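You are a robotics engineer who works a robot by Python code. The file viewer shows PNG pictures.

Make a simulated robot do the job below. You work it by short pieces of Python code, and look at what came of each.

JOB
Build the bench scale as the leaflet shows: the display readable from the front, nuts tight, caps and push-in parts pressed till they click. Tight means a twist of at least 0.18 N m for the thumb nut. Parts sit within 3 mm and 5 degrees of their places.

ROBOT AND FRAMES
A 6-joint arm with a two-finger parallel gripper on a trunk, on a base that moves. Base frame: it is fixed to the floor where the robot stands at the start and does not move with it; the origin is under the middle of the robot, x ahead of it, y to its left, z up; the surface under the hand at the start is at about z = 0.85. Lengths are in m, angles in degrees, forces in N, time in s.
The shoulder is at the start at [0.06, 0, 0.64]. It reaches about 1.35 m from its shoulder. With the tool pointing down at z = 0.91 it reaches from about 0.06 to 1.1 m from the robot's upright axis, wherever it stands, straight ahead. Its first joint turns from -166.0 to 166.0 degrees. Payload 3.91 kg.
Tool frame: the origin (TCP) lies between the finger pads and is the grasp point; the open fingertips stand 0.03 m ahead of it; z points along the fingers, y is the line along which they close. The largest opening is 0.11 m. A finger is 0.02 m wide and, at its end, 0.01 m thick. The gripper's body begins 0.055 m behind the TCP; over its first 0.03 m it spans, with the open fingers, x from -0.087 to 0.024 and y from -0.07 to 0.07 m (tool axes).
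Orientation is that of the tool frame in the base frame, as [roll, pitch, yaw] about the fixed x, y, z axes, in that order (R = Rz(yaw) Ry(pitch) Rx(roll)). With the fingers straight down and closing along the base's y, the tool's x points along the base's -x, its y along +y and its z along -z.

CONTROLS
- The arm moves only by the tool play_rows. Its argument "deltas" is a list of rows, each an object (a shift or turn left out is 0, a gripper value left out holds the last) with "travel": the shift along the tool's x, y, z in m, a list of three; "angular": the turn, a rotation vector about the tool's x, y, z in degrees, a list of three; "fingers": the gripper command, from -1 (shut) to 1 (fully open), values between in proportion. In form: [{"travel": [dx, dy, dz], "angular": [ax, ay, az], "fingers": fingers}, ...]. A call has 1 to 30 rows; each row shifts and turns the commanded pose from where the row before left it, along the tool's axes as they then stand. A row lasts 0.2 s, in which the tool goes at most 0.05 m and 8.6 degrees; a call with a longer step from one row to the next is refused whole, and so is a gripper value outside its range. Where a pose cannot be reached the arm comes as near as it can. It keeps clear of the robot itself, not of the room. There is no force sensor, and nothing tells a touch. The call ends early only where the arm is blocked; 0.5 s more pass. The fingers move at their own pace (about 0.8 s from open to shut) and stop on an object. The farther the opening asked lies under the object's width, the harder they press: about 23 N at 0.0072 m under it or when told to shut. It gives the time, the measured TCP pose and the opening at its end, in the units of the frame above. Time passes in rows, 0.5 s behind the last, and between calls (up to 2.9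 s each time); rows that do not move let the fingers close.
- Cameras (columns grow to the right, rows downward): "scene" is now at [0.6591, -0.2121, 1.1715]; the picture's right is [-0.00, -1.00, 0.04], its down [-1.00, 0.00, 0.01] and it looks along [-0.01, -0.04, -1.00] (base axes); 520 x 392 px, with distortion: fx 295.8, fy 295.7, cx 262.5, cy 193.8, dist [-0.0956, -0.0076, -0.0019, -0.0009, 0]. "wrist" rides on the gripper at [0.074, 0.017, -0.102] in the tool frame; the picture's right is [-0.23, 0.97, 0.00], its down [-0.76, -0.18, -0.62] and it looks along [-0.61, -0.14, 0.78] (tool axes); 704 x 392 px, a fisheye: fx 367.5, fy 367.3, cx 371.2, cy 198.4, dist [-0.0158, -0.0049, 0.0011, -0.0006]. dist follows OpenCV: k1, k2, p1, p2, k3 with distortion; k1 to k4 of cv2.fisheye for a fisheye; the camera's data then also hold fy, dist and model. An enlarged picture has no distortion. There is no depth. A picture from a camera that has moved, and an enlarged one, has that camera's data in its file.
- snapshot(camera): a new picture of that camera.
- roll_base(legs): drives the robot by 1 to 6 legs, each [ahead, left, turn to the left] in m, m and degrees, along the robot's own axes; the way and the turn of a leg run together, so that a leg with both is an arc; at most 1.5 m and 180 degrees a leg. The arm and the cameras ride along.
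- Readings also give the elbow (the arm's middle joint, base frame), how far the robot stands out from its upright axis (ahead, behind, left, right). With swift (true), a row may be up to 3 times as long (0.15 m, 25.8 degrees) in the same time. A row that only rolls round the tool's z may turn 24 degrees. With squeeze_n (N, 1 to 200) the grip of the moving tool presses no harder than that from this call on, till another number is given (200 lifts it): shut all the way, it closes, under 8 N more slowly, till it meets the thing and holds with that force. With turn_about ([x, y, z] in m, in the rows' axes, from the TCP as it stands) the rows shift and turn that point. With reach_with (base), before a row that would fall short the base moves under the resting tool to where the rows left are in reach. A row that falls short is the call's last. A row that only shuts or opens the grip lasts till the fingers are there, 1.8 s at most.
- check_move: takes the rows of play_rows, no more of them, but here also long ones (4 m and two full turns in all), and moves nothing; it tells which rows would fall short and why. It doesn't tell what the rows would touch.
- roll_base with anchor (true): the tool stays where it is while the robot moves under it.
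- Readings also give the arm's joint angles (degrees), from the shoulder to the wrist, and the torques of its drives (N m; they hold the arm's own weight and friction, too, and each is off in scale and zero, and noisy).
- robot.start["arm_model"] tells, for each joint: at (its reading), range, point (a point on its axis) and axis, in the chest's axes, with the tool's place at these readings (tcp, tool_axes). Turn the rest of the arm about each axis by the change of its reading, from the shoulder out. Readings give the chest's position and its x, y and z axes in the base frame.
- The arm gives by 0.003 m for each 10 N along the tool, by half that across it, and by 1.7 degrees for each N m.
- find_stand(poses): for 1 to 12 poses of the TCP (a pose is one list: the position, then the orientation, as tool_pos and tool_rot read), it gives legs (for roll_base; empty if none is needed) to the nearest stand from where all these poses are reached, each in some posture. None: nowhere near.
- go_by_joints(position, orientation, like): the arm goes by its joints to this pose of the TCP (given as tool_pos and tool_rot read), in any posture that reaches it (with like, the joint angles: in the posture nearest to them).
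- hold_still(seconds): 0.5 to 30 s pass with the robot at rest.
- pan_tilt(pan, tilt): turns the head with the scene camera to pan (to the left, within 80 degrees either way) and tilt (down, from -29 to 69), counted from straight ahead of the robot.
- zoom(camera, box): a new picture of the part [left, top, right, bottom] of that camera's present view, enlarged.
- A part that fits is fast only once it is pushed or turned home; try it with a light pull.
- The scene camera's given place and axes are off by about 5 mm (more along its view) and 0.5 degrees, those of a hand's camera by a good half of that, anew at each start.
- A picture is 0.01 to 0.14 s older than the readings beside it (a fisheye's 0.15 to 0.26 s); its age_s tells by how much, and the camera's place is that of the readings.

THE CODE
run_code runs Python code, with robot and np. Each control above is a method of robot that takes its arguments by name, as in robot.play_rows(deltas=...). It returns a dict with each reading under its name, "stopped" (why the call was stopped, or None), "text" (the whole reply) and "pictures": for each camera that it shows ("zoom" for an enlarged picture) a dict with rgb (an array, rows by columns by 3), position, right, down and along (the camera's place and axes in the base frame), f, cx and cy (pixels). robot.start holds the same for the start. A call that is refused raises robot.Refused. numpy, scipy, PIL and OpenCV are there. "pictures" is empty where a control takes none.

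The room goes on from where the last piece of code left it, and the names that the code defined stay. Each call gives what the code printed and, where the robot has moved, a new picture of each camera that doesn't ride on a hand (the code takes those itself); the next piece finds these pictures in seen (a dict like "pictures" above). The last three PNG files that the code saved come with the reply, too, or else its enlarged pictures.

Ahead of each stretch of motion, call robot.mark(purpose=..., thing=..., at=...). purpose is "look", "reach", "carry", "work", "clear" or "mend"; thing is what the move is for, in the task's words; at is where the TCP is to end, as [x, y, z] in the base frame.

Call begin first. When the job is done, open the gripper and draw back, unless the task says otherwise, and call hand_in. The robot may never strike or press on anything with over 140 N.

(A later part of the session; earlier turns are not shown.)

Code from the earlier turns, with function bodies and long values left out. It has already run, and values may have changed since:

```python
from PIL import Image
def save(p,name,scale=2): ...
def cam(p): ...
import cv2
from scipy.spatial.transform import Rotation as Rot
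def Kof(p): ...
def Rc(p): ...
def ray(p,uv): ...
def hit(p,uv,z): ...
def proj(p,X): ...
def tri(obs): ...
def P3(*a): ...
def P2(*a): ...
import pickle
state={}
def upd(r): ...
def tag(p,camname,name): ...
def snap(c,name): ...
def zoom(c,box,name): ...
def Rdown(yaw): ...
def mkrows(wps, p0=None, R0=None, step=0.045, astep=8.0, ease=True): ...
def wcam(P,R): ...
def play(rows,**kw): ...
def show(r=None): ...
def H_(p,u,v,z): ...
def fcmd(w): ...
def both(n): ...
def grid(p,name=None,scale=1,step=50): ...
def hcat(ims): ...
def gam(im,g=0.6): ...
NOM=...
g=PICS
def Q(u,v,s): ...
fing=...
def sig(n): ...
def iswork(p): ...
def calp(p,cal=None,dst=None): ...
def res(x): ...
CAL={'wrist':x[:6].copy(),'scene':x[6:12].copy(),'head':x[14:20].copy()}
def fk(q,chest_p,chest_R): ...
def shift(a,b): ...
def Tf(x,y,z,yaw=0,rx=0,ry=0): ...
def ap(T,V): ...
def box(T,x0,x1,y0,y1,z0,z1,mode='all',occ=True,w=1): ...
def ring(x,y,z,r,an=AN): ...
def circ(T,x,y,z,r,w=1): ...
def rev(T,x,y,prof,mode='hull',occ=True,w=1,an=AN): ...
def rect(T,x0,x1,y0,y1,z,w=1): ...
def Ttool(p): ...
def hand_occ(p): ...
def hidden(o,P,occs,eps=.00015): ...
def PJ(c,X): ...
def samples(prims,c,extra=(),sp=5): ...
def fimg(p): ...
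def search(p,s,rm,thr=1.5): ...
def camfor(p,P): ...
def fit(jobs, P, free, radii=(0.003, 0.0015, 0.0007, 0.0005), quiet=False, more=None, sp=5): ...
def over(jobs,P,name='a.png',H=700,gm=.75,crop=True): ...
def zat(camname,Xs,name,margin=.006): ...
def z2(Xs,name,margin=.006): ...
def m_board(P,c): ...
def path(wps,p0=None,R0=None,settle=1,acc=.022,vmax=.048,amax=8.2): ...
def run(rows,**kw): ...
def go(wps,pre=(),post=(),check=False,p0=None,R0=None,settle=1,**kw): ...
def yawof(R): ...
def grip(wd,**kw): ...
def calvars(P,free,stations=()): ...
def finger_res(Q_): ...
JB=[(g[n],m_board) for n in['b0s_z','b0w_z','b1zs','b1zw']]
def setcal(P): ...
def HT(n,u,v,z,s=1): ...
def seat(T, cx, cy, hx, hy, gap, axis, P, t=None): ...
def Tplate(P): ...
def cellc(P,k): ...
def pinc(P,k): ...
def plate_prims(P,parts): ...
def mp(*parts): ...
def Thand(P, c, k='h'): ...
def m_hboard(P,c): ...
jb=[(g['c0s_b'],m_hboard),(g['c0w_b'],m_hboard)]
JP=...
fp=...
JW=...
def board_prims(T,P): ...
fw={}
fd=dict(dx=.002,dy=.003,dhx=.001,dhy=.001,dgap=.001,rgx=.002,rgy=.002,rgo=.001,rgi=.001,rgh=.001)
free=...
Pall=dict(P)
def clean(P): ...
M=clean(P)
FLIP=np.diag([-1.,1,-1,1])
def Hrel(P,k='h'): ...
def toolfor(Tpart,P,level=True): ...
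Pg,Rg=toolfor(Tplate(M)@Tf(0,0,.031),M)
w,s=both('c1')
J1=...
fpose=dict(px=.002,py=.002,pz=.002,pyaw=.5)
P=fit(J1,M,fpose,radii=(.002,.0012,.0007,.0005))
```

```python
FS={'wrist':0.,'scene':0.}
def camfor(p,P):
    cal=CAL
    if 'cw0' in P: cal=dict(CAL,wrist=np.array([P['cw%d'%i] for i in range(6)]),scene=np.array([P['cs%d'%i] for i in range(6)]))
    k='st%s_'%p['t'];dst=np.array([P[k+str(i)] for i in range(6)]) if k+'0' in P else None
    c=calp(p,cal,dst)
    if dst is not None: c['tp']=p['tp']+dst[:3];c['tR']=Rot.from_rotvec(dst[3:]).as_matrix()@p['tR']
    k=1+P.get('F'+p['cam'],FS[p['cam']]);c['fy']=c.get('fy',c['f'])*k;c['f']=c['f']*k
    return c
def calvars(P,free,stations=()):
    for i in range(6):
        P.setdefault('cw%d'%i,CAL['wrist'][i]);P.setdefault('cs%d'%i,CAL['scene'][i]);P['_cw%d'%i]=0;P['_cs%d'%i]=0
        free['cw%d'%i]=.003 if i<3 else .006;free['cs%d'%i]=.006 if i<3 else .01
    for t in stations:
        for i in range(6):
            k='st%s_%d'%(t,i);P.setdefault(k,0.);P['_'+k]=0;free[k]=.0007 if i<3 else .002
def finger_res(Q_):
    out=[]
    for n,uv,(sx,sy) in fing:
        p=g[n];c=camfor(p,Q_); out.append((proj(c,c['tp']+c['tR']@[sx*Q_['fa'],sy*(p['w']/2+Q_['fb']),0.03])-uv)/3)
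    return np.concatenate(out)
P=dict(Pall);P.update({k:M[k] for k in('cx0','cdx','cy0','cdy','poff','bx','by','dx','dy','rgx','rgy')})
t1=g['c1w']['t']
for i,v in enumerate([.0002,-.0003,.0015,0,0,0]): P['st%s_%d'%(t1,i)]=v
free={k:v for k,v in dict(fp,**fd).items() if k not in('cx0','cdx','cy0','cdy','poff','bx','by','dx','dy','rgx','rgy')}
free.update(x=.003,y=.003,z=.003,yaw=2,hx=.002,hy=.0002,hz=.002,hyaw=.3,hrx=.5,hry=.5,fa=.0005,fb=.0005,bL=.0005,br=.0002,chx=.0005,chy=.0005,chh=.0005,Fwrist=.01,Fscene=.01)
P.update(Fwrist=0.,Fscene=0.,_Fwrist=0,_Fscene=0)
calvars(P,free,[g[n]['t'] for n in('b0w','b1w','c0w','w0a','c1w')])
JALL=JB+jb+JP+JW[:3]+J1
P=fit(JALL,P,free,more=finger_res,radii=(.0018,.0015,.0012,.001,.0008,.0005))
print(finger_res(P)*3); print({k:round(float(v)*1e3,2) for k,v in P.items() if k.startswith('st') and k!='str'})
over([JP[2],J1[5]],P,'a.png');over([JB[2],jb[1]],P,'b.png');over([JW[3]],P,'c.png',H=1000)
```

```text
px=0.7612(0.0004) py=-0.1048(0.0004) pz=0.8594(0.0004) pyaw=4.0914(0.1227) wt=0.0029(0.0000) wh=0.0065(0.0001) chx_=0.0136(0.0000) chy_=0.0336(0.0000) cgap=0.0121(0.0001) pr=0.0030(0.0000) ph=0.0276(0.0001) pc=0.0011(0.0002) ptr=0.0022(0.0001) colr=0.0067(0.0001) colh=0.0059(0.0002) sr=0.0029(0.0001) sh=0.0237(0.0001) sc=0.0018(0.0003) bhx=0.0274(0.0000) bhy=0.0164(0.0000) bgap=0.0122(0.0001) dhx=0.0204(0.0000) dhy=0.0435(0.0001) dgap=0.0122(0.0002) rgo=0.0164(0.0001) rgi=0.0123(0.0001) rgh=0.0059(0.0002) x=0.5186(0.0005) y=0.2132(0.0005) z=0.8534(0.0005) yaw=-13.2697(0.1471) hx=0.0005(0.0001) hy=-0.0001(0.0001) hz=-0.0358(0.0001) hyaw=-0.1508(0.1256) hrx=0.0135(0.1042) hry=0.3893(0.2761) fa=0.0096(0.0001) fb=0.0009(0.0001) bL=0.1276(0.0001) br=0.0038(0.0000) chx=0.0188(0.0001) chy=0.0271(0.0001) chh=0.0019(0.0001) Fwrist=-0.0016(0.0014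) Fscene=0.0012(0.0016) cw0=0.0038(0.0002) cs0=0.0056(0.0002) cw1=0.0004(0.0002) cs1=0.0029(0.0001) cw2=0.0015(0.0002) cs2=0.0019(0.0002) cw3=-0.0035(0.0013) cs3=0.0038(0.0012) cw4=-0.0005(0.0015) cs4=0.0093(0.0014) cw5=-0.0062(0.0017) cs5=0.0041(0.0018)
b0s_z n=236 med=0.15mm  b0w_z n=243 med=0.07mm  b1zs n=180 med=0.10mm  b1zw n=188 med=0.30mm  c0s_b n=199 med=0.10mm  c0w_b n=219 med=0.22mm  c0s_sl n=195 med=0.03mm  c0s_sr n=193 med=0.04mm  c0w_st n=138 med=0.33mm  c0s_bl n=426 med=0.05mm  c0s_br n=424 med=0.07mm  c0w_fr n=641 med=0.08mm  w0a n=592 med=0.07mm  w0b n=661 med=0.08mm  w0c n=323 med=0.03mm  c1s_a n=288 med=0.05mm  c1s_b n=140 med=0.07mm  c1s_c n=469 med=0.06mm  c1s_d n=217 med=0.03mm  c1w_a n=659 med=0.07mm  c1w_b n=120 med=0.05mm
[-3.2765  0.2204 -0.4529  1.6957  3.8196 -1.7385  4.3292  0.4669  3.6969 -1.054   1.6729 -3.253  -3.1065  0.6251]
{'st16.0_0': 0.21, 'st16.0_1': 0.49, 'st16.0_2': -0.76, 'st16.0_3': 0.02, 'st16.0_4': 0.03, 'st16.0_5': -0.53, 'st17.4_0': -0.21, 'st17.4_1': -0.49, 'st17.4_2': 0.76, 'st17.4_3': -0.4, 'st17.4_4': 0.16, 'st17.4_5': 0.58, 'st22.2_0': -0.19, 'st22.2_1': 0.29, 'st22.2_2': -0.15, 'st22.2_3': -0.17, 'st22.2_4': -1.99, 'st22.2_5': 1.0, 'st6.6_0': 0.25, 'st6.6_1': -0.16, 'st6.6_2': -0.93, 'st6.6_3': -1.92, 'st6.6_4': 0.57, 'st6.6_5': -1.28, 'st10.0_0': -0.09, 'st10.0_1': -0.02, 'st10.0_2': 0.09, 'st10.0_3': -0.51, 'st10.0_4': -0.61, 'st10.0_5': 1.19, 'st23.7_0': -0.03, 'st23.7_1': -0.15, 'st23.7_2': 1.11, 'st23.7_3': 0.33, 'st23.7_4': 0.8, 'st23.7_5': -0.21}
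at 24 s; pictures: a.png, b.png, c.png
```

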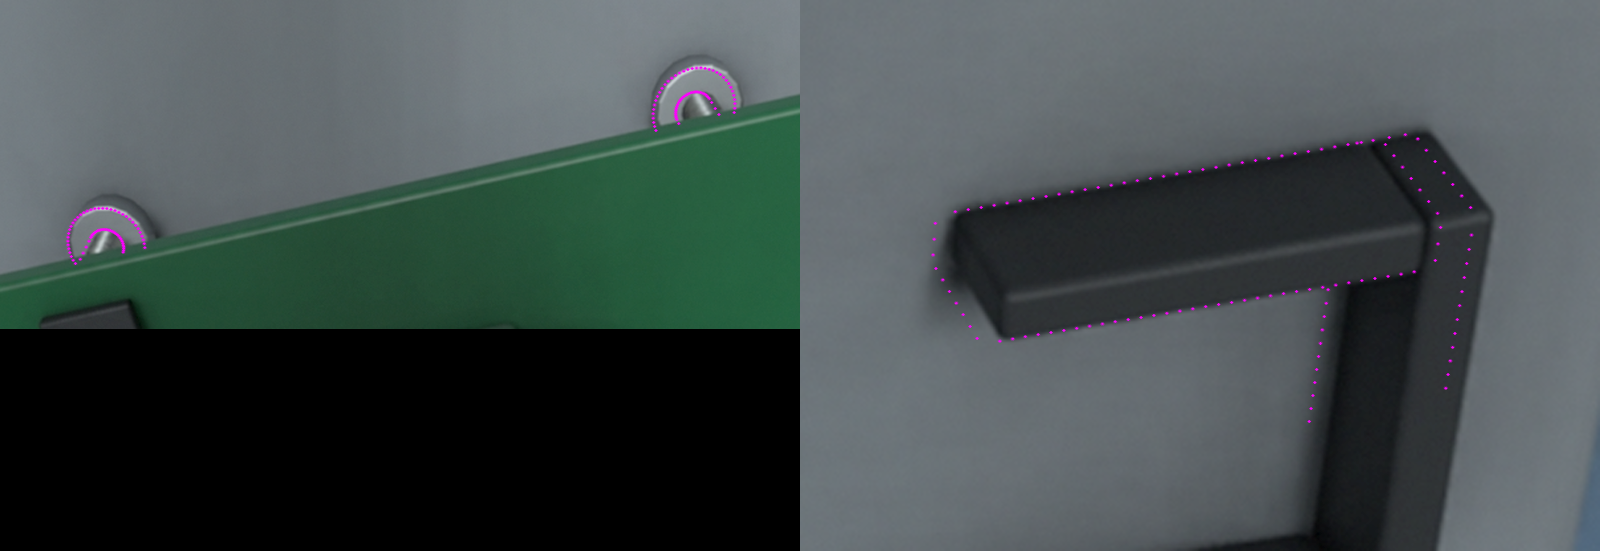

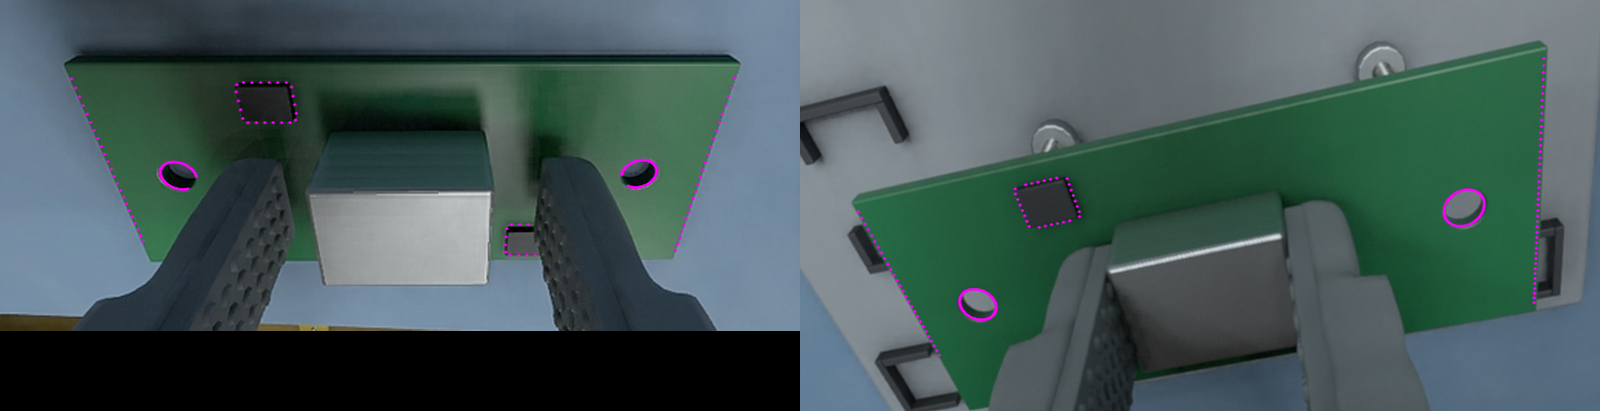

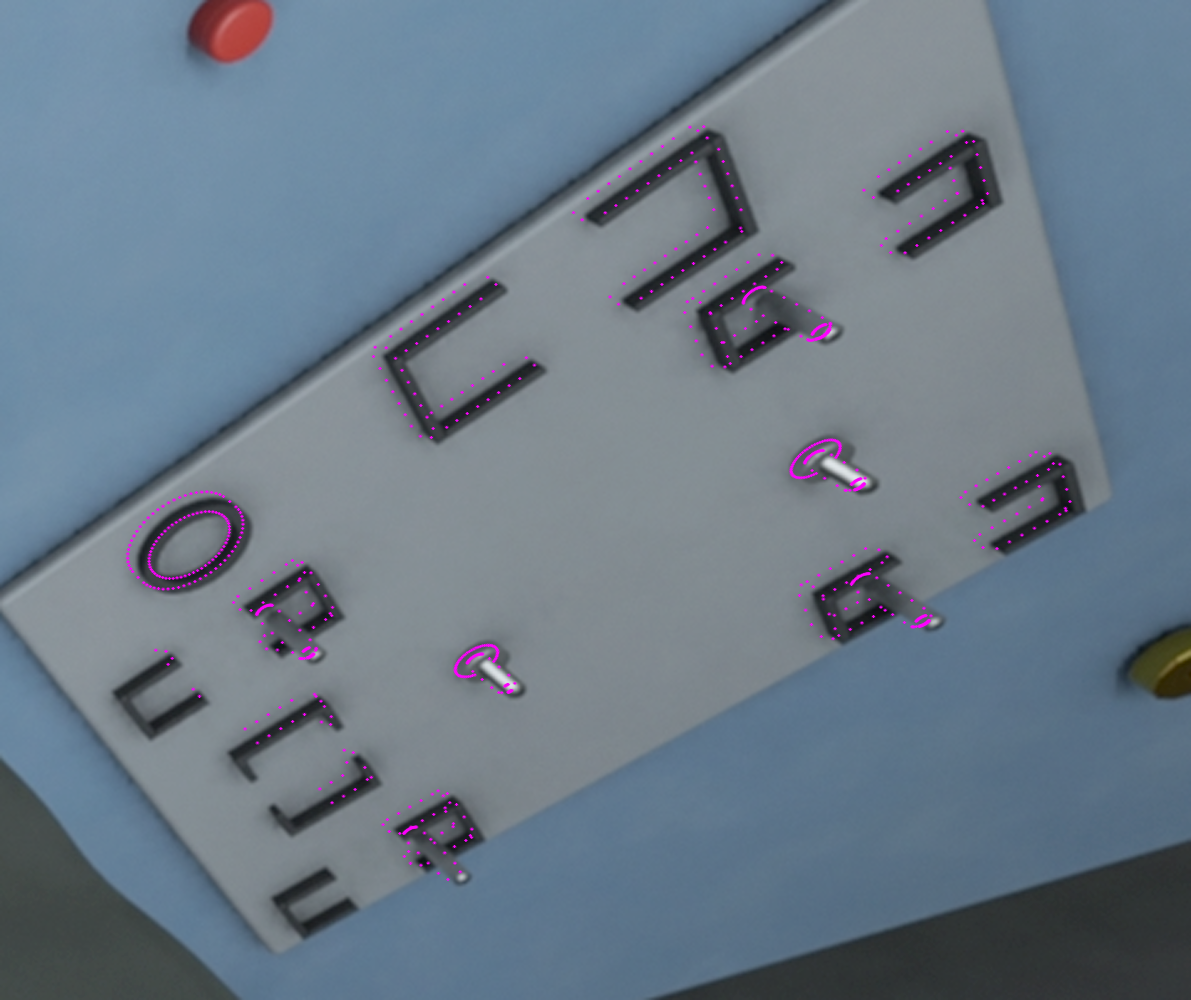

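```python
def diag(p,model,P,occ=None,radii=(.003,.002,.001,.0005)):
    Q_=dict(P);key='cw' if p['cam']=='wrist' else 'cs'
    for k in list(Q_):
        if k.startswith('_'): del Q_[k]
    jb_=(p,model) if occ is None else (p,model,occ)
    c=camfor(p,P);s=samples(model(P,c),c,occ(P,c) if occ else ())
    if s is None: return
    Q2=fit([jb_],Q_,{key+'3':.02,key+'4':.02},radii=radii,quiet=True)
    c2=camfor(p,Q2);V=np.vstack([q['V'] for q in model(P,c)]);X=V[s['I']].mean(0)
    n=lambda c:(proj(c,X)-[c['cx'],c['cy']])/c['f']
    return n(c).round(2),((n(c2)-n(c))*1e3).round(1),round(float(np.median(s['mpp'])*c['f']),3)
for n,parts,occ in [('c1w_a',['FR','pinFR','bat'],m_hboard),('c1w_b',['BL'],m_hboard),('c0w_fr',['FR','pinFR','bat'],m_hboard),('c0w_st',['sL','sR'],m_hboard),('c0w_br',['BR'],m_hboard),('c0w_bl',['BL'],m_hboard),('w0a',['FR','ring','disp'],None),('w0b',['bat','BR','sR'],None),('w0c',['disp','FL'],None),('w0_6',['BL'],None),('w1_0',['ring','disp','FL','BL','sL','sR'],None)]:
    for k in parts: print(n,k,diag(g[n],mp(k),P,occ,radii=(.006,.004,.002,.001) if n=='w1_0' else (.002,.0015,.001,.0005)))
for n in ['b0w_z','b1zw','b0s_z','b1zs']:
    for i in (3,4,5,6): print(n,i,diag(g[n],lambda P,c:[m_board(P,c)[i]],P,m_board,radii=(.0008,.0005)))
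```

```text
c1w_a FR (array([-0.87, -0.57]), array([ 0. , -0.3]), 0.144)
c1w_a pinFR (array([-0.84, -0.58]), array([ 0.2, -0. ]), 0.124)
c1w_a bat (array([-0.57, -0.15]), array([1.6, 0. ]), 0.182)
c1w_b BL (array([ 0.53, -0.06]), array([ 4.4, -0.7]), 0.2)
c0w_fr FR (array([-0.63, -0.62]), array([-0.3, -0.1]), 0.199)
c0w_fr pinFR (array([-0.59, -0.63]), array([-0.1,  0. ]), 0.179)
c0w_fr bat (array([-0.49, -0.33]), array([0.4, 0.4]), 0.232)
c0w_st sL (array([ 0.21, -0.43]), array([ 3.8, -2.1]), 0.22)
c0w_st sR (array([-0.22, -0.33]), array([ 2.5, -1.4]), 0.233)
c0w_br BR (array([-0.41, -0.03]), array([1.8, 1.9]), 0.289)
c0w_bl BL (array([ 0.43, -0.18]), array([4.9, 0.7]), 0.261)
w0a FR (array([ 0.05, -0.15]), array([-0.1, -0.1]), 0.426)
w0a ring (array([ 0.03, -0.27]), array([-0.2, -0. ]), 0.392)
w0a disp (array([ 0.23, -0.33]), array([-0.,  0.]), 0.378)
w0b bat (array([ 0.09, -0.01]), array([0., 0.]), 0.476)
w0b BR None
w0b sR (array([ 0.22, -0.03]), array([0.2, 0.3]), 0.447)
w0c disp (array([ 0.31, -0.36]), array([ 0.1, -0. ]), 0.369)
w0c FL (array([ 0.56, -0.3 ]), array([ 0.1, -0.1]), 0.382)
w0_6 BL None
w1_0 ring (array([ 0.71, -0.32]), array([ 0. , -0.7]), 0.601)
w1_0 disp (array([ 0.92, -0.47]), array([6.6, 2.8]), 0.543)
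w1_0 FL (array([ 1.08, -0.49]), array([8. , 2.6]), 0.538)
w1_0 BL (array([ 1.14, -0.32]), array([8.5, 2.5]), 0.609)
w1_0 sL (array([ 1.08, -0.37]), array([-0.6,  1.2]), 0.579)
w1_0 sR (array([ 0.88, -0.25]), array([-0.7,  0.4]), 0.634)
b0w_z 3 (array([ 0.2 , -0.34]), array([-1. , -0.1]), 0.208)
b0w_z 4 (array([ 0.11, -0.24]), array([-1.6,  1.2]), 0.221)
b0w_z 5 (array([-0.25, -0.25]), array([-0.2, -0.2]), 0.221)
b0w_z 6 (array([-0.18, -0.35]), array([0.5, 0.3]), 0.206)
b1zw 3 (array([ 0.33, -0.25]), array([-2.7, -0.3]), 0.147)
b1zw 4 (array([ 0.17, -0.09]), array([-2.8,  0. ]), 0.163)
b1zw 5 (array([-0.32, -0.13]), array([ 0.9, -1.4]), 0.16)
b1zw 6 (array([-0.21, -0.26]), array([1. , 0.1]), 0.145)
b0s_z 3 (array([-0.33, -0.11]), array([-0.3,  0.1]), 0.15)
b0s_z 4 (array([-0.19, -0.23]), array([-1.9,  0.2]), 0.141)
b0s_z 5 (array([ 0.34, -0.1 ]), array([-7.5, -0.1]), 0.151)
b0s_z 6 (array([0.17, 0.01]), array([-2.9,  0.1]), 0.159)
b1zs 3 (array([-0.64,  0.25]), array([-1.5, -0.3]), 0.091)
b1zs 4 (array([-0.42,  0.08]), array([-1.4, -0.8]), 0.083)
b1zs 5 (array([0.46, 0.24]), array([ 0.4, -0.4]), 0.092)
b1zs 6 (array([0.18, 0.41]), array([-2.3,  2.9]), 0.101)
at 24 s; pictures: none, as the robot has not moved
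```

```python
JPl=JP[:2]+JP[3:]+JW[:3]+J1+[(g['c0w_br'],mp('BR'),m_hboard),(g['c0w_bl'],mp('BL'),m_hboard)]
free={k:v for k,v in dict(fp,**fd).items() if k not in('cx0','cdx','cy0','cdy','poff','bx','by','dx','dy','rgx','rgy')}
free.update(fa=.0005,fb=.0005)
P['Fwrist']=P['Fscene']=0.
calvars(P,free,[g[n]['t'] for n in('c0w','w0a','c1w')])
P=fit(JPl,P,free,more=finger_res,radii=(.003,.003,.0025,.002,.0015,.001,.0008))
print(finger_res(P)*3); print({k:round(float(v)*1e3,2) for k,v in P.items() if k.startswith('st') and k!='str'})
for n,parts,occ in [('c1w_a',['FR','pinFR','bat'],m_hboard),('c1w_b',['BL'],m_hboard),('c0w_fr',['FR','pinFR','bat'],m_hboard),('c0w_st',['sL','sR'],m_hboard),('c0w_br',['BR'],m_hboard),('c0w_bl',['BL'],m_hboard),('c1s_a',['bat'],m_hboard),('c1s_b',['FR'],m_hboard),('c1s_c',['BL'],m_hboard),('c1s_d',['BR'],m_hboard),('c0s_bl',['BL'],m_hboard),('c0s_br',['BR','bat'],m_hboard),('c0s_sl',['sL'],m_hboard),('c0s_sr',['sR'],m_hboard),('w1_0',['ring','disp','FL','BL'],None)]:
    for k in parts: print(n,k,diag(g[n],mp(k),P,occ,radii=(.006,.004,.002,.001) if n=='w1_0' else (.002,.0015,.001,.0005)))
```

```text
px=0.7614(0.0004) py=-0.1047(0.0004) pz=0.8591(0.0004) pyaw=4.1503(0.1285) wt=0.0028(0.0000) wh=0.0065(0.0001) chx_=0.0135(0.0000) chy_=0.0335(0.0000) cgap=0.0121(0.0001) pr=0.0030(0.0000) ph=0.0278(0.0001) pc=0.0012(0.0002) ptr=0.0022(0.0001) colr=0.0067(0.0001) colh=0.0056(0.0002) sr=0.0029(0.0001) sh=0.0235(0.0001) sc=0.0019(0.0004) bhx=0.0274(0.0000) bhy=0.0164(0.0000) bgap=0.0122(0.0001) dhx=0.0204(0.0000) dhy=0.0435(0.0000) dgap=0.0122(0.0002) rgo=0.0164(0.0001) rgi=0.0123(0.0001) rgh=0.0058(0.0003) fa=0.0096(0.0001) fb=0.0008(0.0001) cw0=0.0038(0.0002) cs0=0.0054(0.0002) cw1=0.0003(0.0002) cs1=0.0030(0.0001) cw2=0.0021(0.0001) cs2=0.0020(0.0001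) cw3=-0.0032(0.0012) cs3=0.0051(0.0013) cw4=-0.0018(0.0016) cs4=0.0092(0.0015) cw5=-0.0064(0.0018) cs5=0.0025(0.0019)
c0s_sl n=194 med=0.04mm  c0s_sr n=193 med=0.03mm  c0s_bl n=426 med=0.05mm  c0s_br n=425 med=0.10mm  c0w_fr n=640 med=0.07mm  w0a n=590 med=0.07mm  w0b n=660 med=0.08mm  w0c n=325 med=0.04mm  c1s_a n=288 med=0.05mm  c1s_b n=139 med=0.08mm  c1s_c n=469 med=0.07mm  c1s_d n=217 med=0.06mm  c1w_a n=660 med=0.08mm  c1w_b n=122 med=0.04mm  c0w_br n=129 med=0.14mm  c0w_bl n=111 med=0.10mm
[-0.1779 -0.0594  1.8124  1.2135  5.1262 -0.5385  5.2713  1.3321  4.8664 -0.9172  3.1223 -2.5002  1.248   0.0235]
{'st16.0_0': 0.21, 'st16.0_1': 0.49, 'st16.0_2': -0.76, 'st16.0_3': 0.02, 'st16.0_4': 0.03, 'st16.0_5': -0.53, 'st17.4_0': -0.21, 'st17.4_1': -0.49, 'st17.4_2': 0.76, 'st17.4_3': -0.4, 'st17.4_4': 0.16, 'st17.4_5': 0.58, 'st22.2_0': -0.18, 'st22.2_1': 0.2, 'st22.2_2': -0.69, 'st22.2_3': -0.92, 'st22.2_4': -2.31, 'st22.2_5': 0.69, 'st6.6_0': -0.0, 'st6.6_1': 0.08, 'st6.6_2': -0.32, 'st6.6_3': -1.22, 'st6.6_4': 0.11, 'st6.6_5': 0.23, 'st10.0_0': -0.09, 'st10.0_1': -0.02, 'st10.0_2': 0.09, 'st10.0_3': -0.51, 'st10.0_4': -0.61, 'st10.0_5': 1.19, 'st23.7_0': 0.18, 'st23.7_1': -0.28, 'st23.7_2': 1.03, 'st23.7_3': 0.73, 'st23.7_4': 1.71, 'st23.7_5': -0.79}
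c1w_a FR (array([-0.87, -0.57]), array([0.2, 0. ]), 0.144)
c1w_a pinFR (array([-0.83, -0.58]), array([1.5, 0.6]), 0.124)
c1w_a bat (array([-0.57, -0.15]), array([ 1. , -0.4]), 0.182)
c1w_b BL (array([ 0.53, -0.06]), array([-0.3, -0.1]), 0.199)
c0w_fr FR (array([-0.63, -0.62]), array([-0.4, -0.3]), 0.199)
c0w_fr pinFR (array([-0.59, -0.63]), array([0., 0.]), 0.179)
c0w_fr bat (array([-0.49, -0.33]), array([-0.3, -0.2]), 0.231)
c0w_st sL (array([ 0.21, -0.43]), array([ 0.6, -1.1]), 0.219)
c0w_st sR (array([-0.22, -0.33]), array([ 0.9, -1.3]), 0.233)
c0w_br BR (array([-0.41, -0.02]), array([0.3, 0.5]), 0.288)
c0w_bl BL (array([ 0.43, -0.18]), array([0.3, 0.4]), 0.26)
c1s_a bat (array([0.86, 0.09]), array([ 0.4, -0. ]), 0.12)
c1s_b FR (array([0.83, 0.5 ]), array([0.3, 0.1]), 0.147)
c1s_c BL (array([-0.65, -0.63]), array([-0.8,  0.3]), 0.084)
c1s_d BR (array([ 0.89, -0.59]), array([0.4, 0.6]), 0.085)
c0s_bl BL (array([-0.53, -0.61]), array([ 0.1, -0.1]), 0.144)
c0s_br BR (array([ 0.74, -0.63]), array([-0.7, -0.1]), 0.143)
c0s_br bat (array([ 0.61, -0.21]), array([-1.1,  0. ]), 0.167)
c0s_sl sL (array([-0.33, -0.1 ]), array([ 0.3, -0.1]), 0.163)
c0s_sr sR (array([ 0.27, -0.1 ]), array([ 0.1, -0.1]), 0.163)
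w1_0 ring (array([ 0.72, -0.32]), array([1.4, 3.3]), 0.601)
w1_0 disp (array([ 0.93, -0.47]), array([2.3, 3.8]), 0.542)
w1_0 FL (array([ 1.09, -0.49]), array([2.7, 3.9]), 0.537)
w1_0 BL (array([ 1.15, -0.32]), array([2.7, 3.5]), 0.607)
at 24 s; pictures: none, as the robot has not moved
```

```python
setcal(P); Pall=dict(P); M=clean(P)
M.pop('Fwrist',None);M.pop('Fscene',None)
pickle.dump((CAL,NOM,M),open('cal.pkl','wb'))
M=clean(fit(jb,M,dict(hx=.002,hy=.002,hz=.002,hyaw=1,hrx=.5,hry=.3),radii=(.0008,.0005,.0005)))
for sub in jb: fit([sub],M,dict(hx=.002,hy=.002,hyaw=1),radii=(.0008,.0005,.0005))
P=fit(J1,M,fpose,radii=(.002,.0012,.0007,.0005))
print('holes in plate frame',ap(np.linalg.inv(Tplate(P))@Thand(P,g['c1w']),[[0,.05,0],[0,-.05,0]]))
over(jb,P,'a.png')
```

```text
hx=0.0005(0.0001) hy=-0.0002(0.0001) hz=-0.0358(0.0001) hyaw=-0.1259(0.0638) hrx=0.1644(0.0880) hry=0.3672(0.2099)
c0s_b n=199 med=0.08mm  c0w_b n=219 med=0.06mm
hx=0.0005(0.0001) hy=-0.0001(0.0001) hyaw=-0.0604(0.1242)
c0s_b n=199 med=0.10mm
hx=0.0005(0.0001) hy=-0.0002(0.0000) hyaw=-0.1500(0.0724)
c0w_b n=219 med=0.05mm
px=0.7613(0.0000) py=-0.1045(0.0000) pz=0.8581(0.0000) pyaw=4.1930(0.0106)
c1s_a n=288 med=0.06mm  c1s_b n=139 med=0.07mm  c1s_c n=468 med=0.07mm  c1s_d n=217 med=0.13mm  c1w_a n=659 med=0.09mm  c1w_b n=121 med=0.07mm
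holes in plate frame [[ 0.0003  0.0497  0.0309]
 [ 0.0001 -0.0503  0.0308]]
at 24 s; pictures: a.png
```

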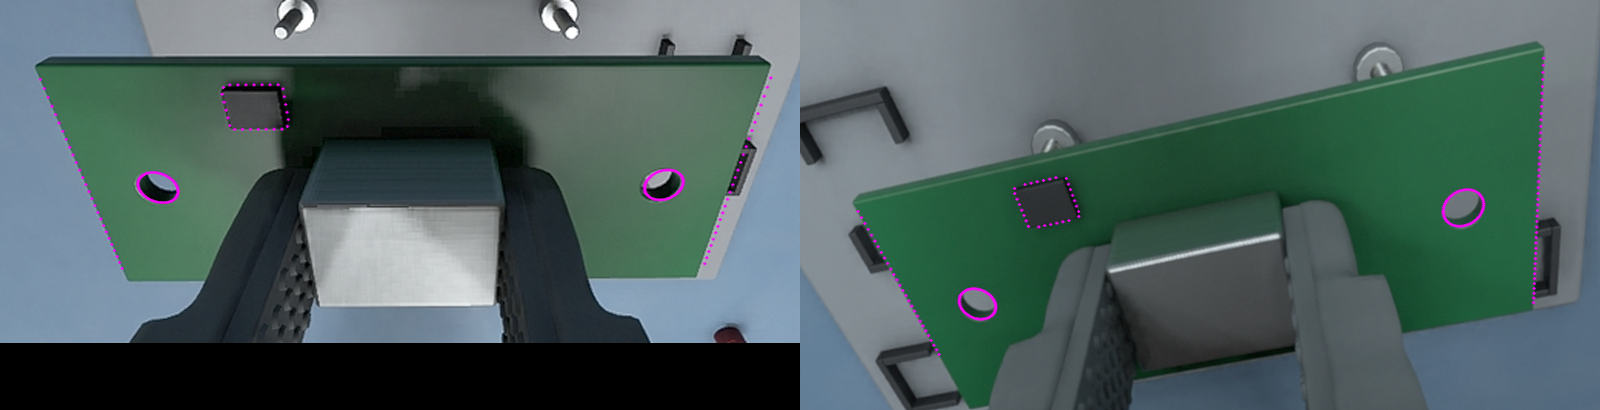

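```python
M2=clean(fit(jb,M,dict(hx=.002,hy=.002,hz=.002,hyaw=1,hrx=.5,hry=.3),radii=(.002,.002,.0015,.001,.0008)))
print('holes in plate frame',ap(np.linalg.inv(Tplate(P))@Thand(M2,g['c1w']),[[0,.05,0],[0,-.05,0]]))
d=Tplate(P)[:3,:3]@np.array([-.0002,.0002,0]);p0=state['p'].copy()
go([dict(p=p0+d+[0,0,-.003],v=.006,r=0),dict(p=p0+d+[0,0,-.0222],v=.006)])
w,s=both('c2')
J2=[(zoom('scene',[15,150,470,340],'c2s_b'),m_hboard),(zoom('wrist',[200,30,530,220],'c2w_b'),m_hboard)]
M3=clean(fit(J2,M2,dict(hx=.002,hy=.002,hz=.002,hyaw=1,hrx=.5,hry=.3),radii=(.002,.0015,.001,.0008)))
over(J2,M3,'a.png');save(w,'w.png',2)
```

```text
hx=0.0005(0.0000) hy=-0.0002(0.0001) hz=-0.0359(0.0001) hyaw=-0.0979(0.0590) hrx=0.2058(0.0799) hry=0.3420(0.2037)
c0s_b n=200 med=0.09mm  c0w_b n=219 med=0.06mm
holes in plate frame [[ 0.0003  0.0497  0.0309]
 [ 0.0002 -0.0503  0.0307]]
t 24.9 rows 5 p [ 0.7602 -0.104   0.9051] err mm [-0.5  0.4  2.5] deg [0. 0. 0.] w 0.0309 q [8.6, 11.4, 0.0, 93.7, 0.0, 74.3, -12.7] tq [1.0, -31.97, -0.06, -18.51, 0.19, -0.09, -0.12]
hx=0.0005(0.0001) hy=-0.0002(0.0001) hz=-0.0358(0.0001) hyaw=-0.1134(0.0658) hrx=0.1960(0.0891) hry=0.3024(0.2123)
c2s_b n=200 med=0.18mm  c2w_b n=220 med=0.08mm
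at 25 s; pictures: scene, a.png, w.png
```

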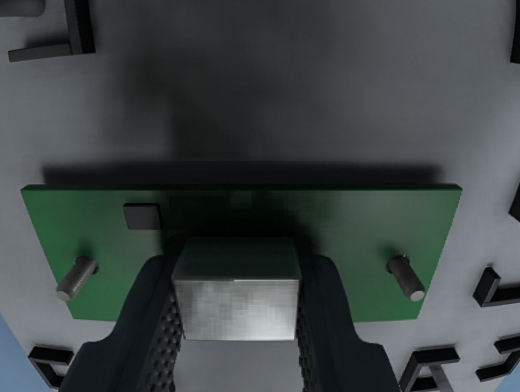

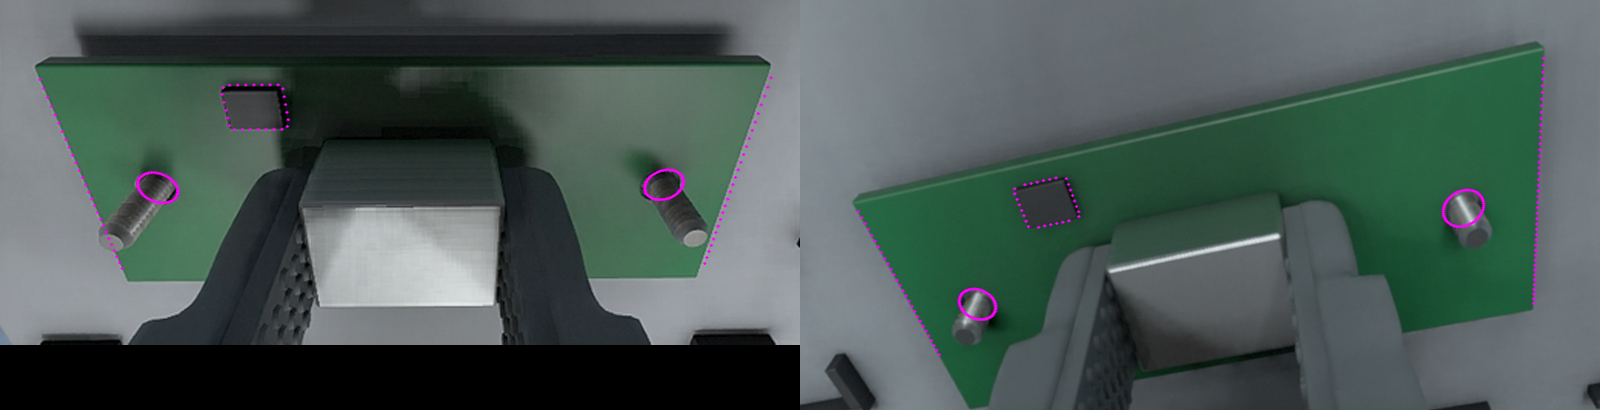

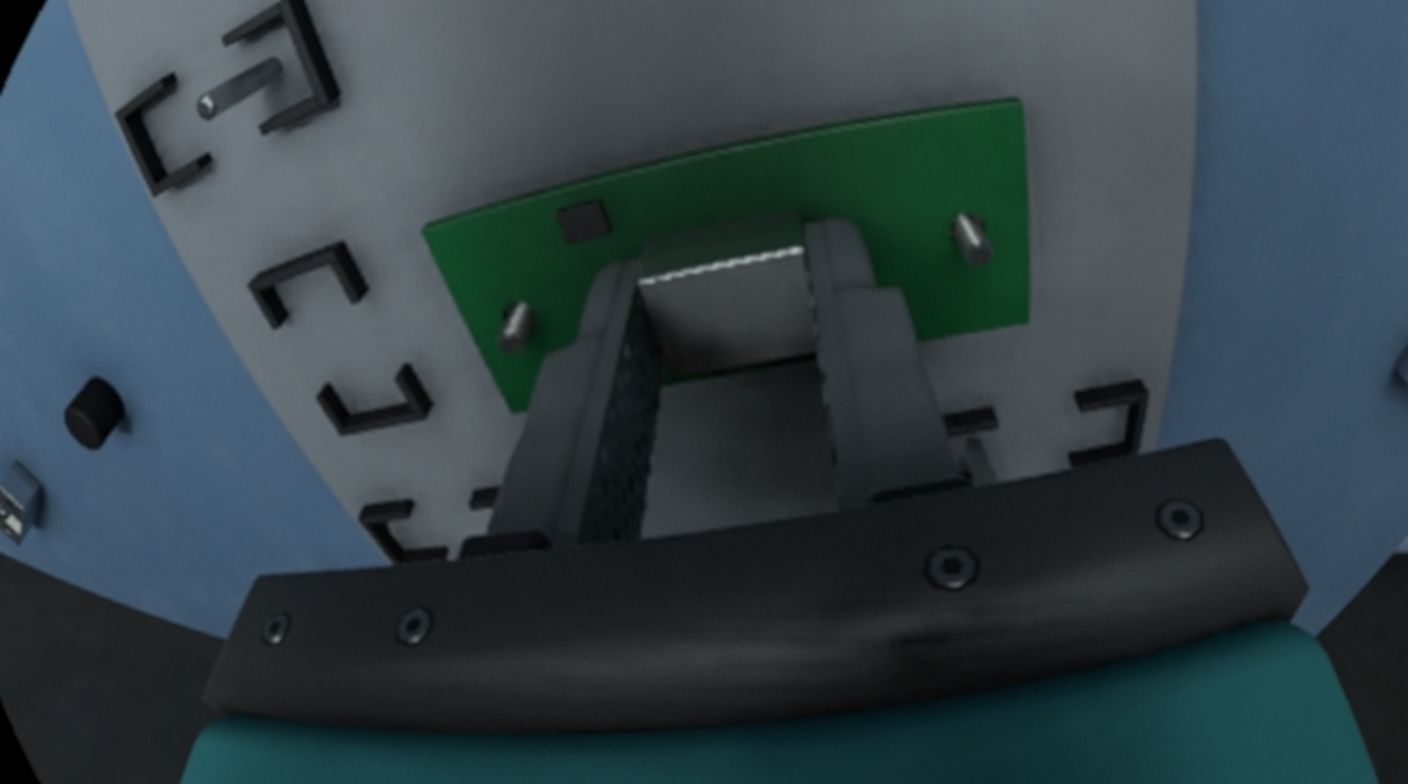

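```python
P2_=fit([(g['c2s_b'],mp('sL','sR'),m_hboard),(g['c2w_b'],mp('sL','sR'),m_hboard)],P,fpose,radii=(.003,.002,.001,.0005))
print('board in plate frame',ap(np.linalg.inv(Tplate(P2_))@Thand(M3,g['c2w']),[[0,.05,0],[0,-.05,0]]))
def HS(n,u,v,z): return hit(calp(g[n]),Q(u,v,3),z)
print('wall foot',HS('S2',520,146,0),HS('S2',606,143,0), 'table corners',HS('S3',78,193,.85),HS('S1',1104,195,.85),HS('S2',484,815,.85))
print('pipe',tri([(calp(g['S2']),Q(226,66,3)),(calp(g['S2']),Q(226,66,3))]) if 0 else '', ray(calp(g['S2']),Q(226,66,3)))
for n,u,v in [('nut1',181,403),('nut2',100,333)]:
    print(n,tri([(calp(g['S3']),Q(u,v,3)),(calp(g['w1_0']),Q(*{'nut1':(783,732),'nut2':(919,714)}[n],1.5))]),HS('S3',u,v,.861))
```

```text
px=0.7601(0.0001) py=-0.1046(0.0001) pz=0.8582(0.0001) pyaw=3.5006(0.1203)
c2s_b n=202 med=0.12mm  c2w_b n=144 med=0.14mm
board in plate frame [[ 0.0003  0.0503  0.0112]
 [ 0.0013 -0.0497  0.011 ]]
wall foot [1.6573 1.5359 0.    ] [1.5653 1.2353 0.    ] table corners [1.1249 0.1658 0.85  ] [ 0.7557 -1.0008  0.85  ] [0.5019 0.3653 0.85  ]
pipe  [[ 0.4632  0.8443 -0.2696]]
nut1 (array([0.9552, 0.0279, 0.8679]), [array([0.2, 0.1]), array([ 0.6, -0. ])]) [0.9607 0.0336 0.861 ]
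nut2 (array([0.998 , 0.0867, 0.8675]), [array([-0., -0.]), array([-0., -0.])]) [1.0038 0.0927 0.861 ]
at 25 s; pictures: none, as the robot has not moved
```

```python
robot.mark(purpose='clear',thing='circuit board',at=(state['p']+[0,0,.05]).tolist())
grip(.044)
N1=np.array([.957,.030,.945]);R=Rdown(75)
robot.mark(purpose='reach',thing='thumb nut',at=[.957,.030,.884])
go([dict(p=state['p']+[0,0,.06],v=.03,r=.025),dict(p=N1,R=R,f=.05)],check=True)
w,s=both('n0')
a,b=z2([[.957,.03,.857]],'n0z',.025)
Image.fromarray(gam(hcat([grid(a,scale=1.5),b['rgb']]))).save('a.png');save(w,'w.png',1.5)
```

```text
t 25.4 grip 0.0441 [ 0.761  -0.1068  0.903 ] [-0.21, -33.75, -0.02, -20.14, 0.05, -0.18, -0.04]
13 every row is in reach
t 29.0 rows 13 p [0.9553 0.0321 0.9458] err mm [-1.7  2.1  0.8] deg [-0.17  0.15  0.1 ] w 0.0501 q [-2.1, 30.7, 0.0, 61.1, -0.2, 88.1, -73.0] tq [0.64, -49.31, -0.37, -20.57, 0.09, 0.01, -0.09]
at 29 s; pictures: scene, a.png, w.png
```

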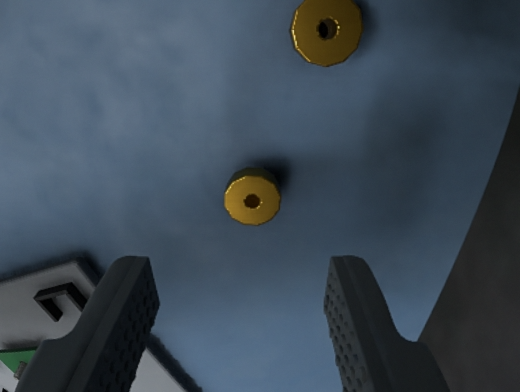

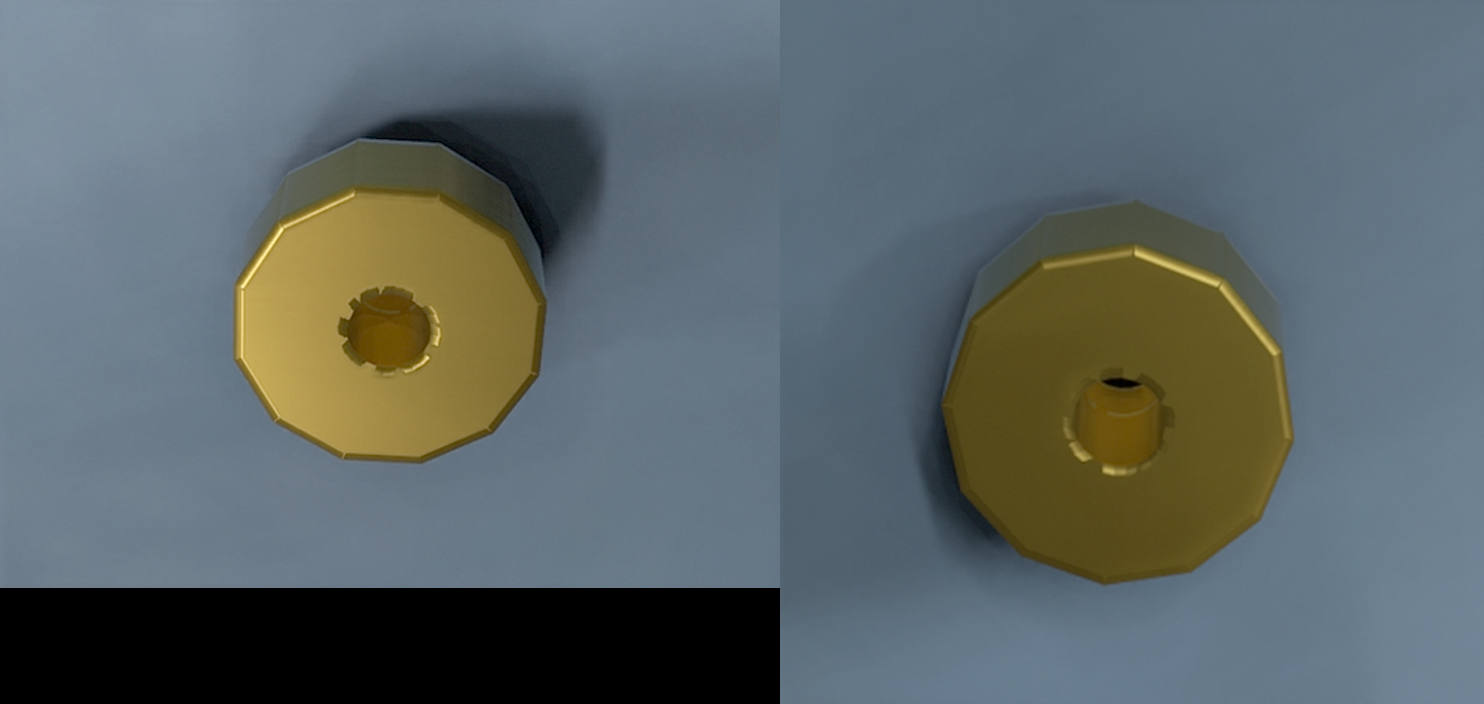

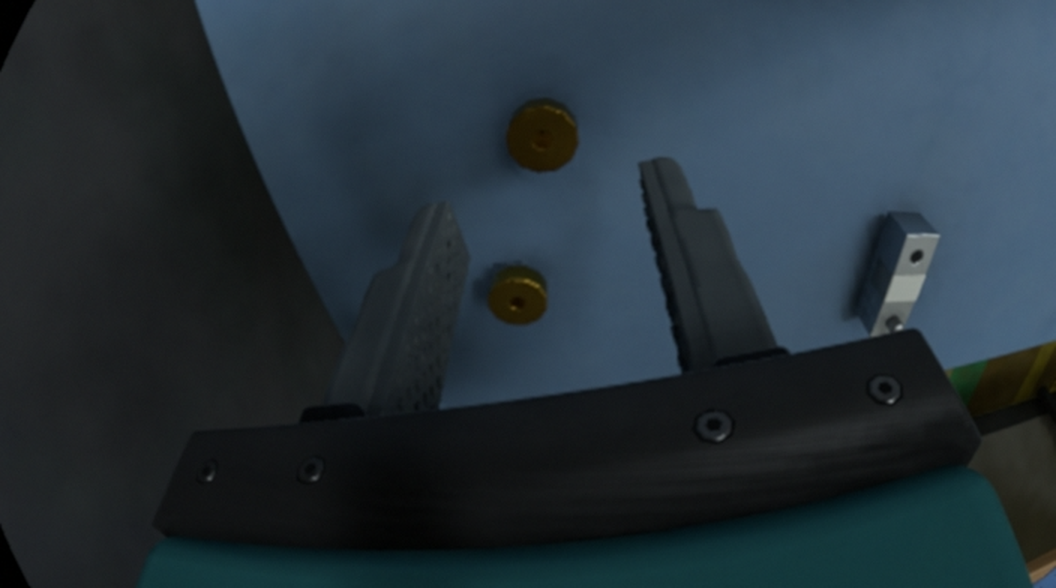

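```python
for n in ['b0','b1','c0','c1','c2','n0']:
    o=[]
    for c_,suf in(('wrist','w'),('scene','s')):
        p=g[n+suf];t,Mx=NOM[c_];Rt=Rc(p)@Mx.T;o+=[(p['position']-Rt@t-p['tp'])*1e3,Rot.from_matrix(Rt@p['tR'].T).as_rotvec()*1e3]
    print(n,*[x.round(1) for x in o],'vision',np.array([Pall.get('st%s_%d'%(p['t'],i),0)*1e3 for i in range(6)]).round(1))
A12=np.arange(12)*np.pi/6+np.pi/12
def nut_prims(T,P):
    R_=P['nR']/np.cos(np.pi/12);h=P['nH']
    return [rev(T,0,0,[(R_,-h),(R_,-.0005),(R_-.0005,0)],an=A12)]
def m_nut(P,c): return nut_prims(Tf(P['x'],P['y'],P['z'],P['yaw']),P)
X,_=tri([(calp(a),Q(388,330,1.5)),(calp(b),Q(1118-780,422,1))]);print(X,_)
v=hit(calp(a),Q(546,303,1.5),X[2])-X;yw=np.degrees(np.arctan2(v[1],v[0]))-15;print(np.linalg.norm(v),yw)
Pn=dict(M,x=X[0],y=X[1],z=X[2],yaw=yw%30+60,nR=.013,nH=.012)
Jn=[(a,m_nut),(b,m_nut)]
Pn=clean(fit(Jn,Pn,dict(x=.002,y=.002,z=.002,yaw=5,nR=.001,nH=.002),radii=(.0015,.001,.0005)))
over(Jn,Pn)
a2,b2=z2([[1.0,.089,.857]],'n0y',.025)
```

```text
b0 [0.5 0.6 0.4] [ 0.4 -2.3  0. ] [ 0. -0.  0.] [-0. -0. -0.] vision [ 0.2  0.5 -0.8  0.   0.  -0.5]
b1 [-0.2  0.7 -0.2] [ 0.5  0.3 -2.2] [-0.8  0.  -0.4] [-1.   2.5  1.2] vision [-0.2 -0.5  0.8 -0.4  0.2  0.6]
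c0 [ 1.   0.5 -0.8] [0.5 2.  0.7] [-0.4  0.3 -0.6] [-1.1  1.   2.8] vision [-0.2  0.2 -0.7 -0.9 -2.3  0.7]
c1 [-0.3  1.3  1.3] [ 1.2  0.5 -1.3] [-0.4 -0.1  0.6] [-0.7  1.5  1.1] vision [ 0.2 -0.3  1.   0.7  1.7 -0.8]
c2 [ 0.7 -0.4  0.2] [ 2.8 -0.9  0.2] [ 0.3 -1.1 -0.4] [-0.2  1.5  1.4] vision [0. 0. 0. 0. 0. 0.]
n0 [-1.9 -0.4 -0. ] [0.1 2.6 1.1] [-0.1 -1.1 -1.3] [-2.5  0.1  1.6] vision [0. 0. 0. 0. 0. 0.]
[0.9577 0.0305 0.865 ] [array([5.7, 1. ]), array([ 9.5, -0.7])]
0.012312031447520785 -17.88559650295074
x=0.9584(0.0001) y=0.0303(0.0001) z=0.8656(0.0002) yaw=71.6488(1.3161) nR=0.0125(0.0001) nH=0.0107(0.0005)
n0zs n=104 med=0.13mm  n0zw n=198 med=0.04mm
at 29 s; pictures: a.png
```

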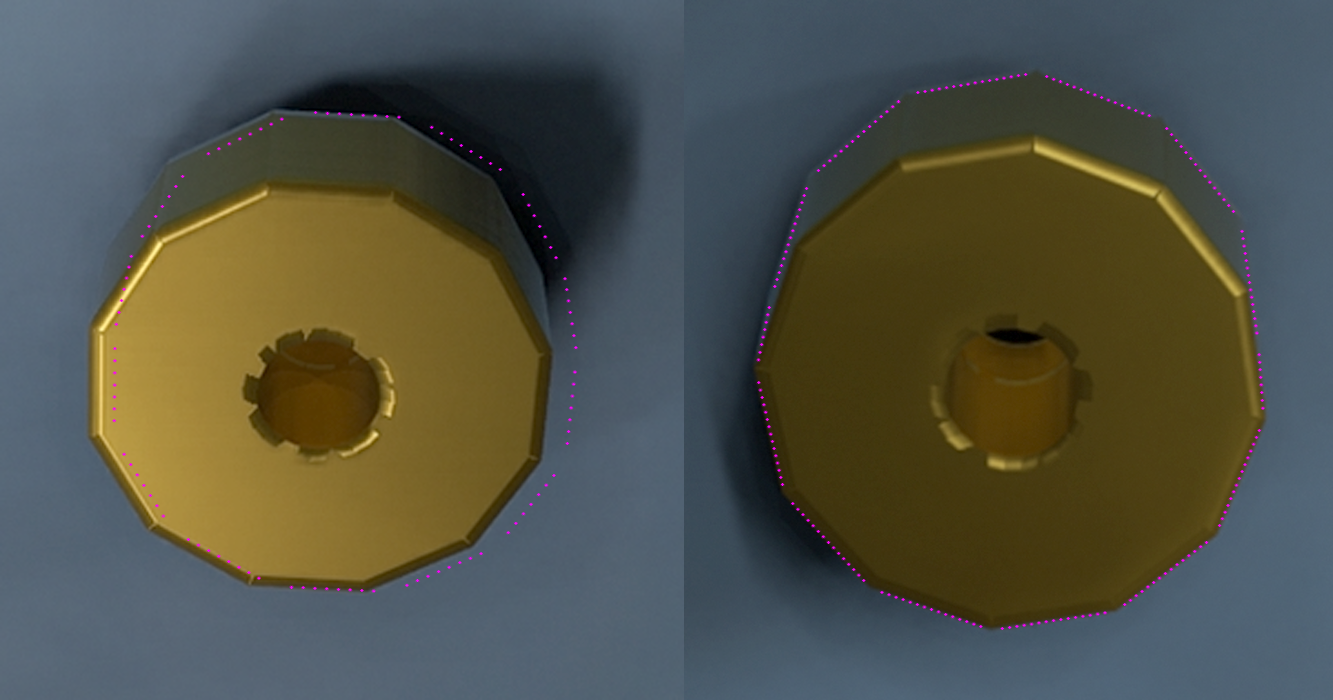

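```python
print(state['head'])
r=upd(robot.hold_still(seconds=0.5));print(state['p'],state['head'],state['t'])
w,s=both('n1')
def gr(p): return cv2.cvtColor(p['rgb'],cv2.COLOR_RGB2GRAY).astype(np.float32)
print('scene nut',shift(gr(g['n0s'])[150:240,210:300],gr(s)[150:240,210:300]),'finger',shift(gr(g['n0s'])[245:300,100:170],gr(s)[245:300,100:170]),shift(gr(g['n0s'])[245:300,310:390],gr(s)[245:300,310:390]))
print('wrist nut',shift(gr(g['n0w'])[55:125,330:400],gr(w)[55:125,330:400]),'body',shift(gr(g['n0w'])[260:310,450:500],gr(w)[260:310,450:500]))
print('wrist body vs b1',shift(gr(g['b1w'])[265:305,455:495],gr(w)[265:305,455:495]))
print('board in scene c0->c1,c2',shift(gr(g['c0s'])[195:240,110:175],gr(g['c1s'])[195:240,110:175]),shift(gr(g['c0s'])[195:240,110:175],gr(g['c2s'])[195:240,110:175]))
Image.fromarray(gam(np.concatenate([cv2.resize(g[n]['rgb'][240:330,90:390],None,fx=5,fy=5,interpolation=cv2.INTER_CUBIC) for n in('b1s','n0s','n1s')],0))).save('a.png')
```

```text
[0.0, 27.0]
[0.9554 0.032  0.9458] [0.0, 27.0] 29.5
scene nut [-0.3184 -0.4831] finger [0.0062 0.0199] [0.0189 0.0302]
wrist nut [2.2004 1.6556] body [0.0093 0.0215]
wrist body vs b1 [ 1.7106 -0.3769]
board in scene c0->c1,c2 [0.0577 0.0214] [-0.1373  0.0648]
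at 30 s; pictures: scene, a.png
```

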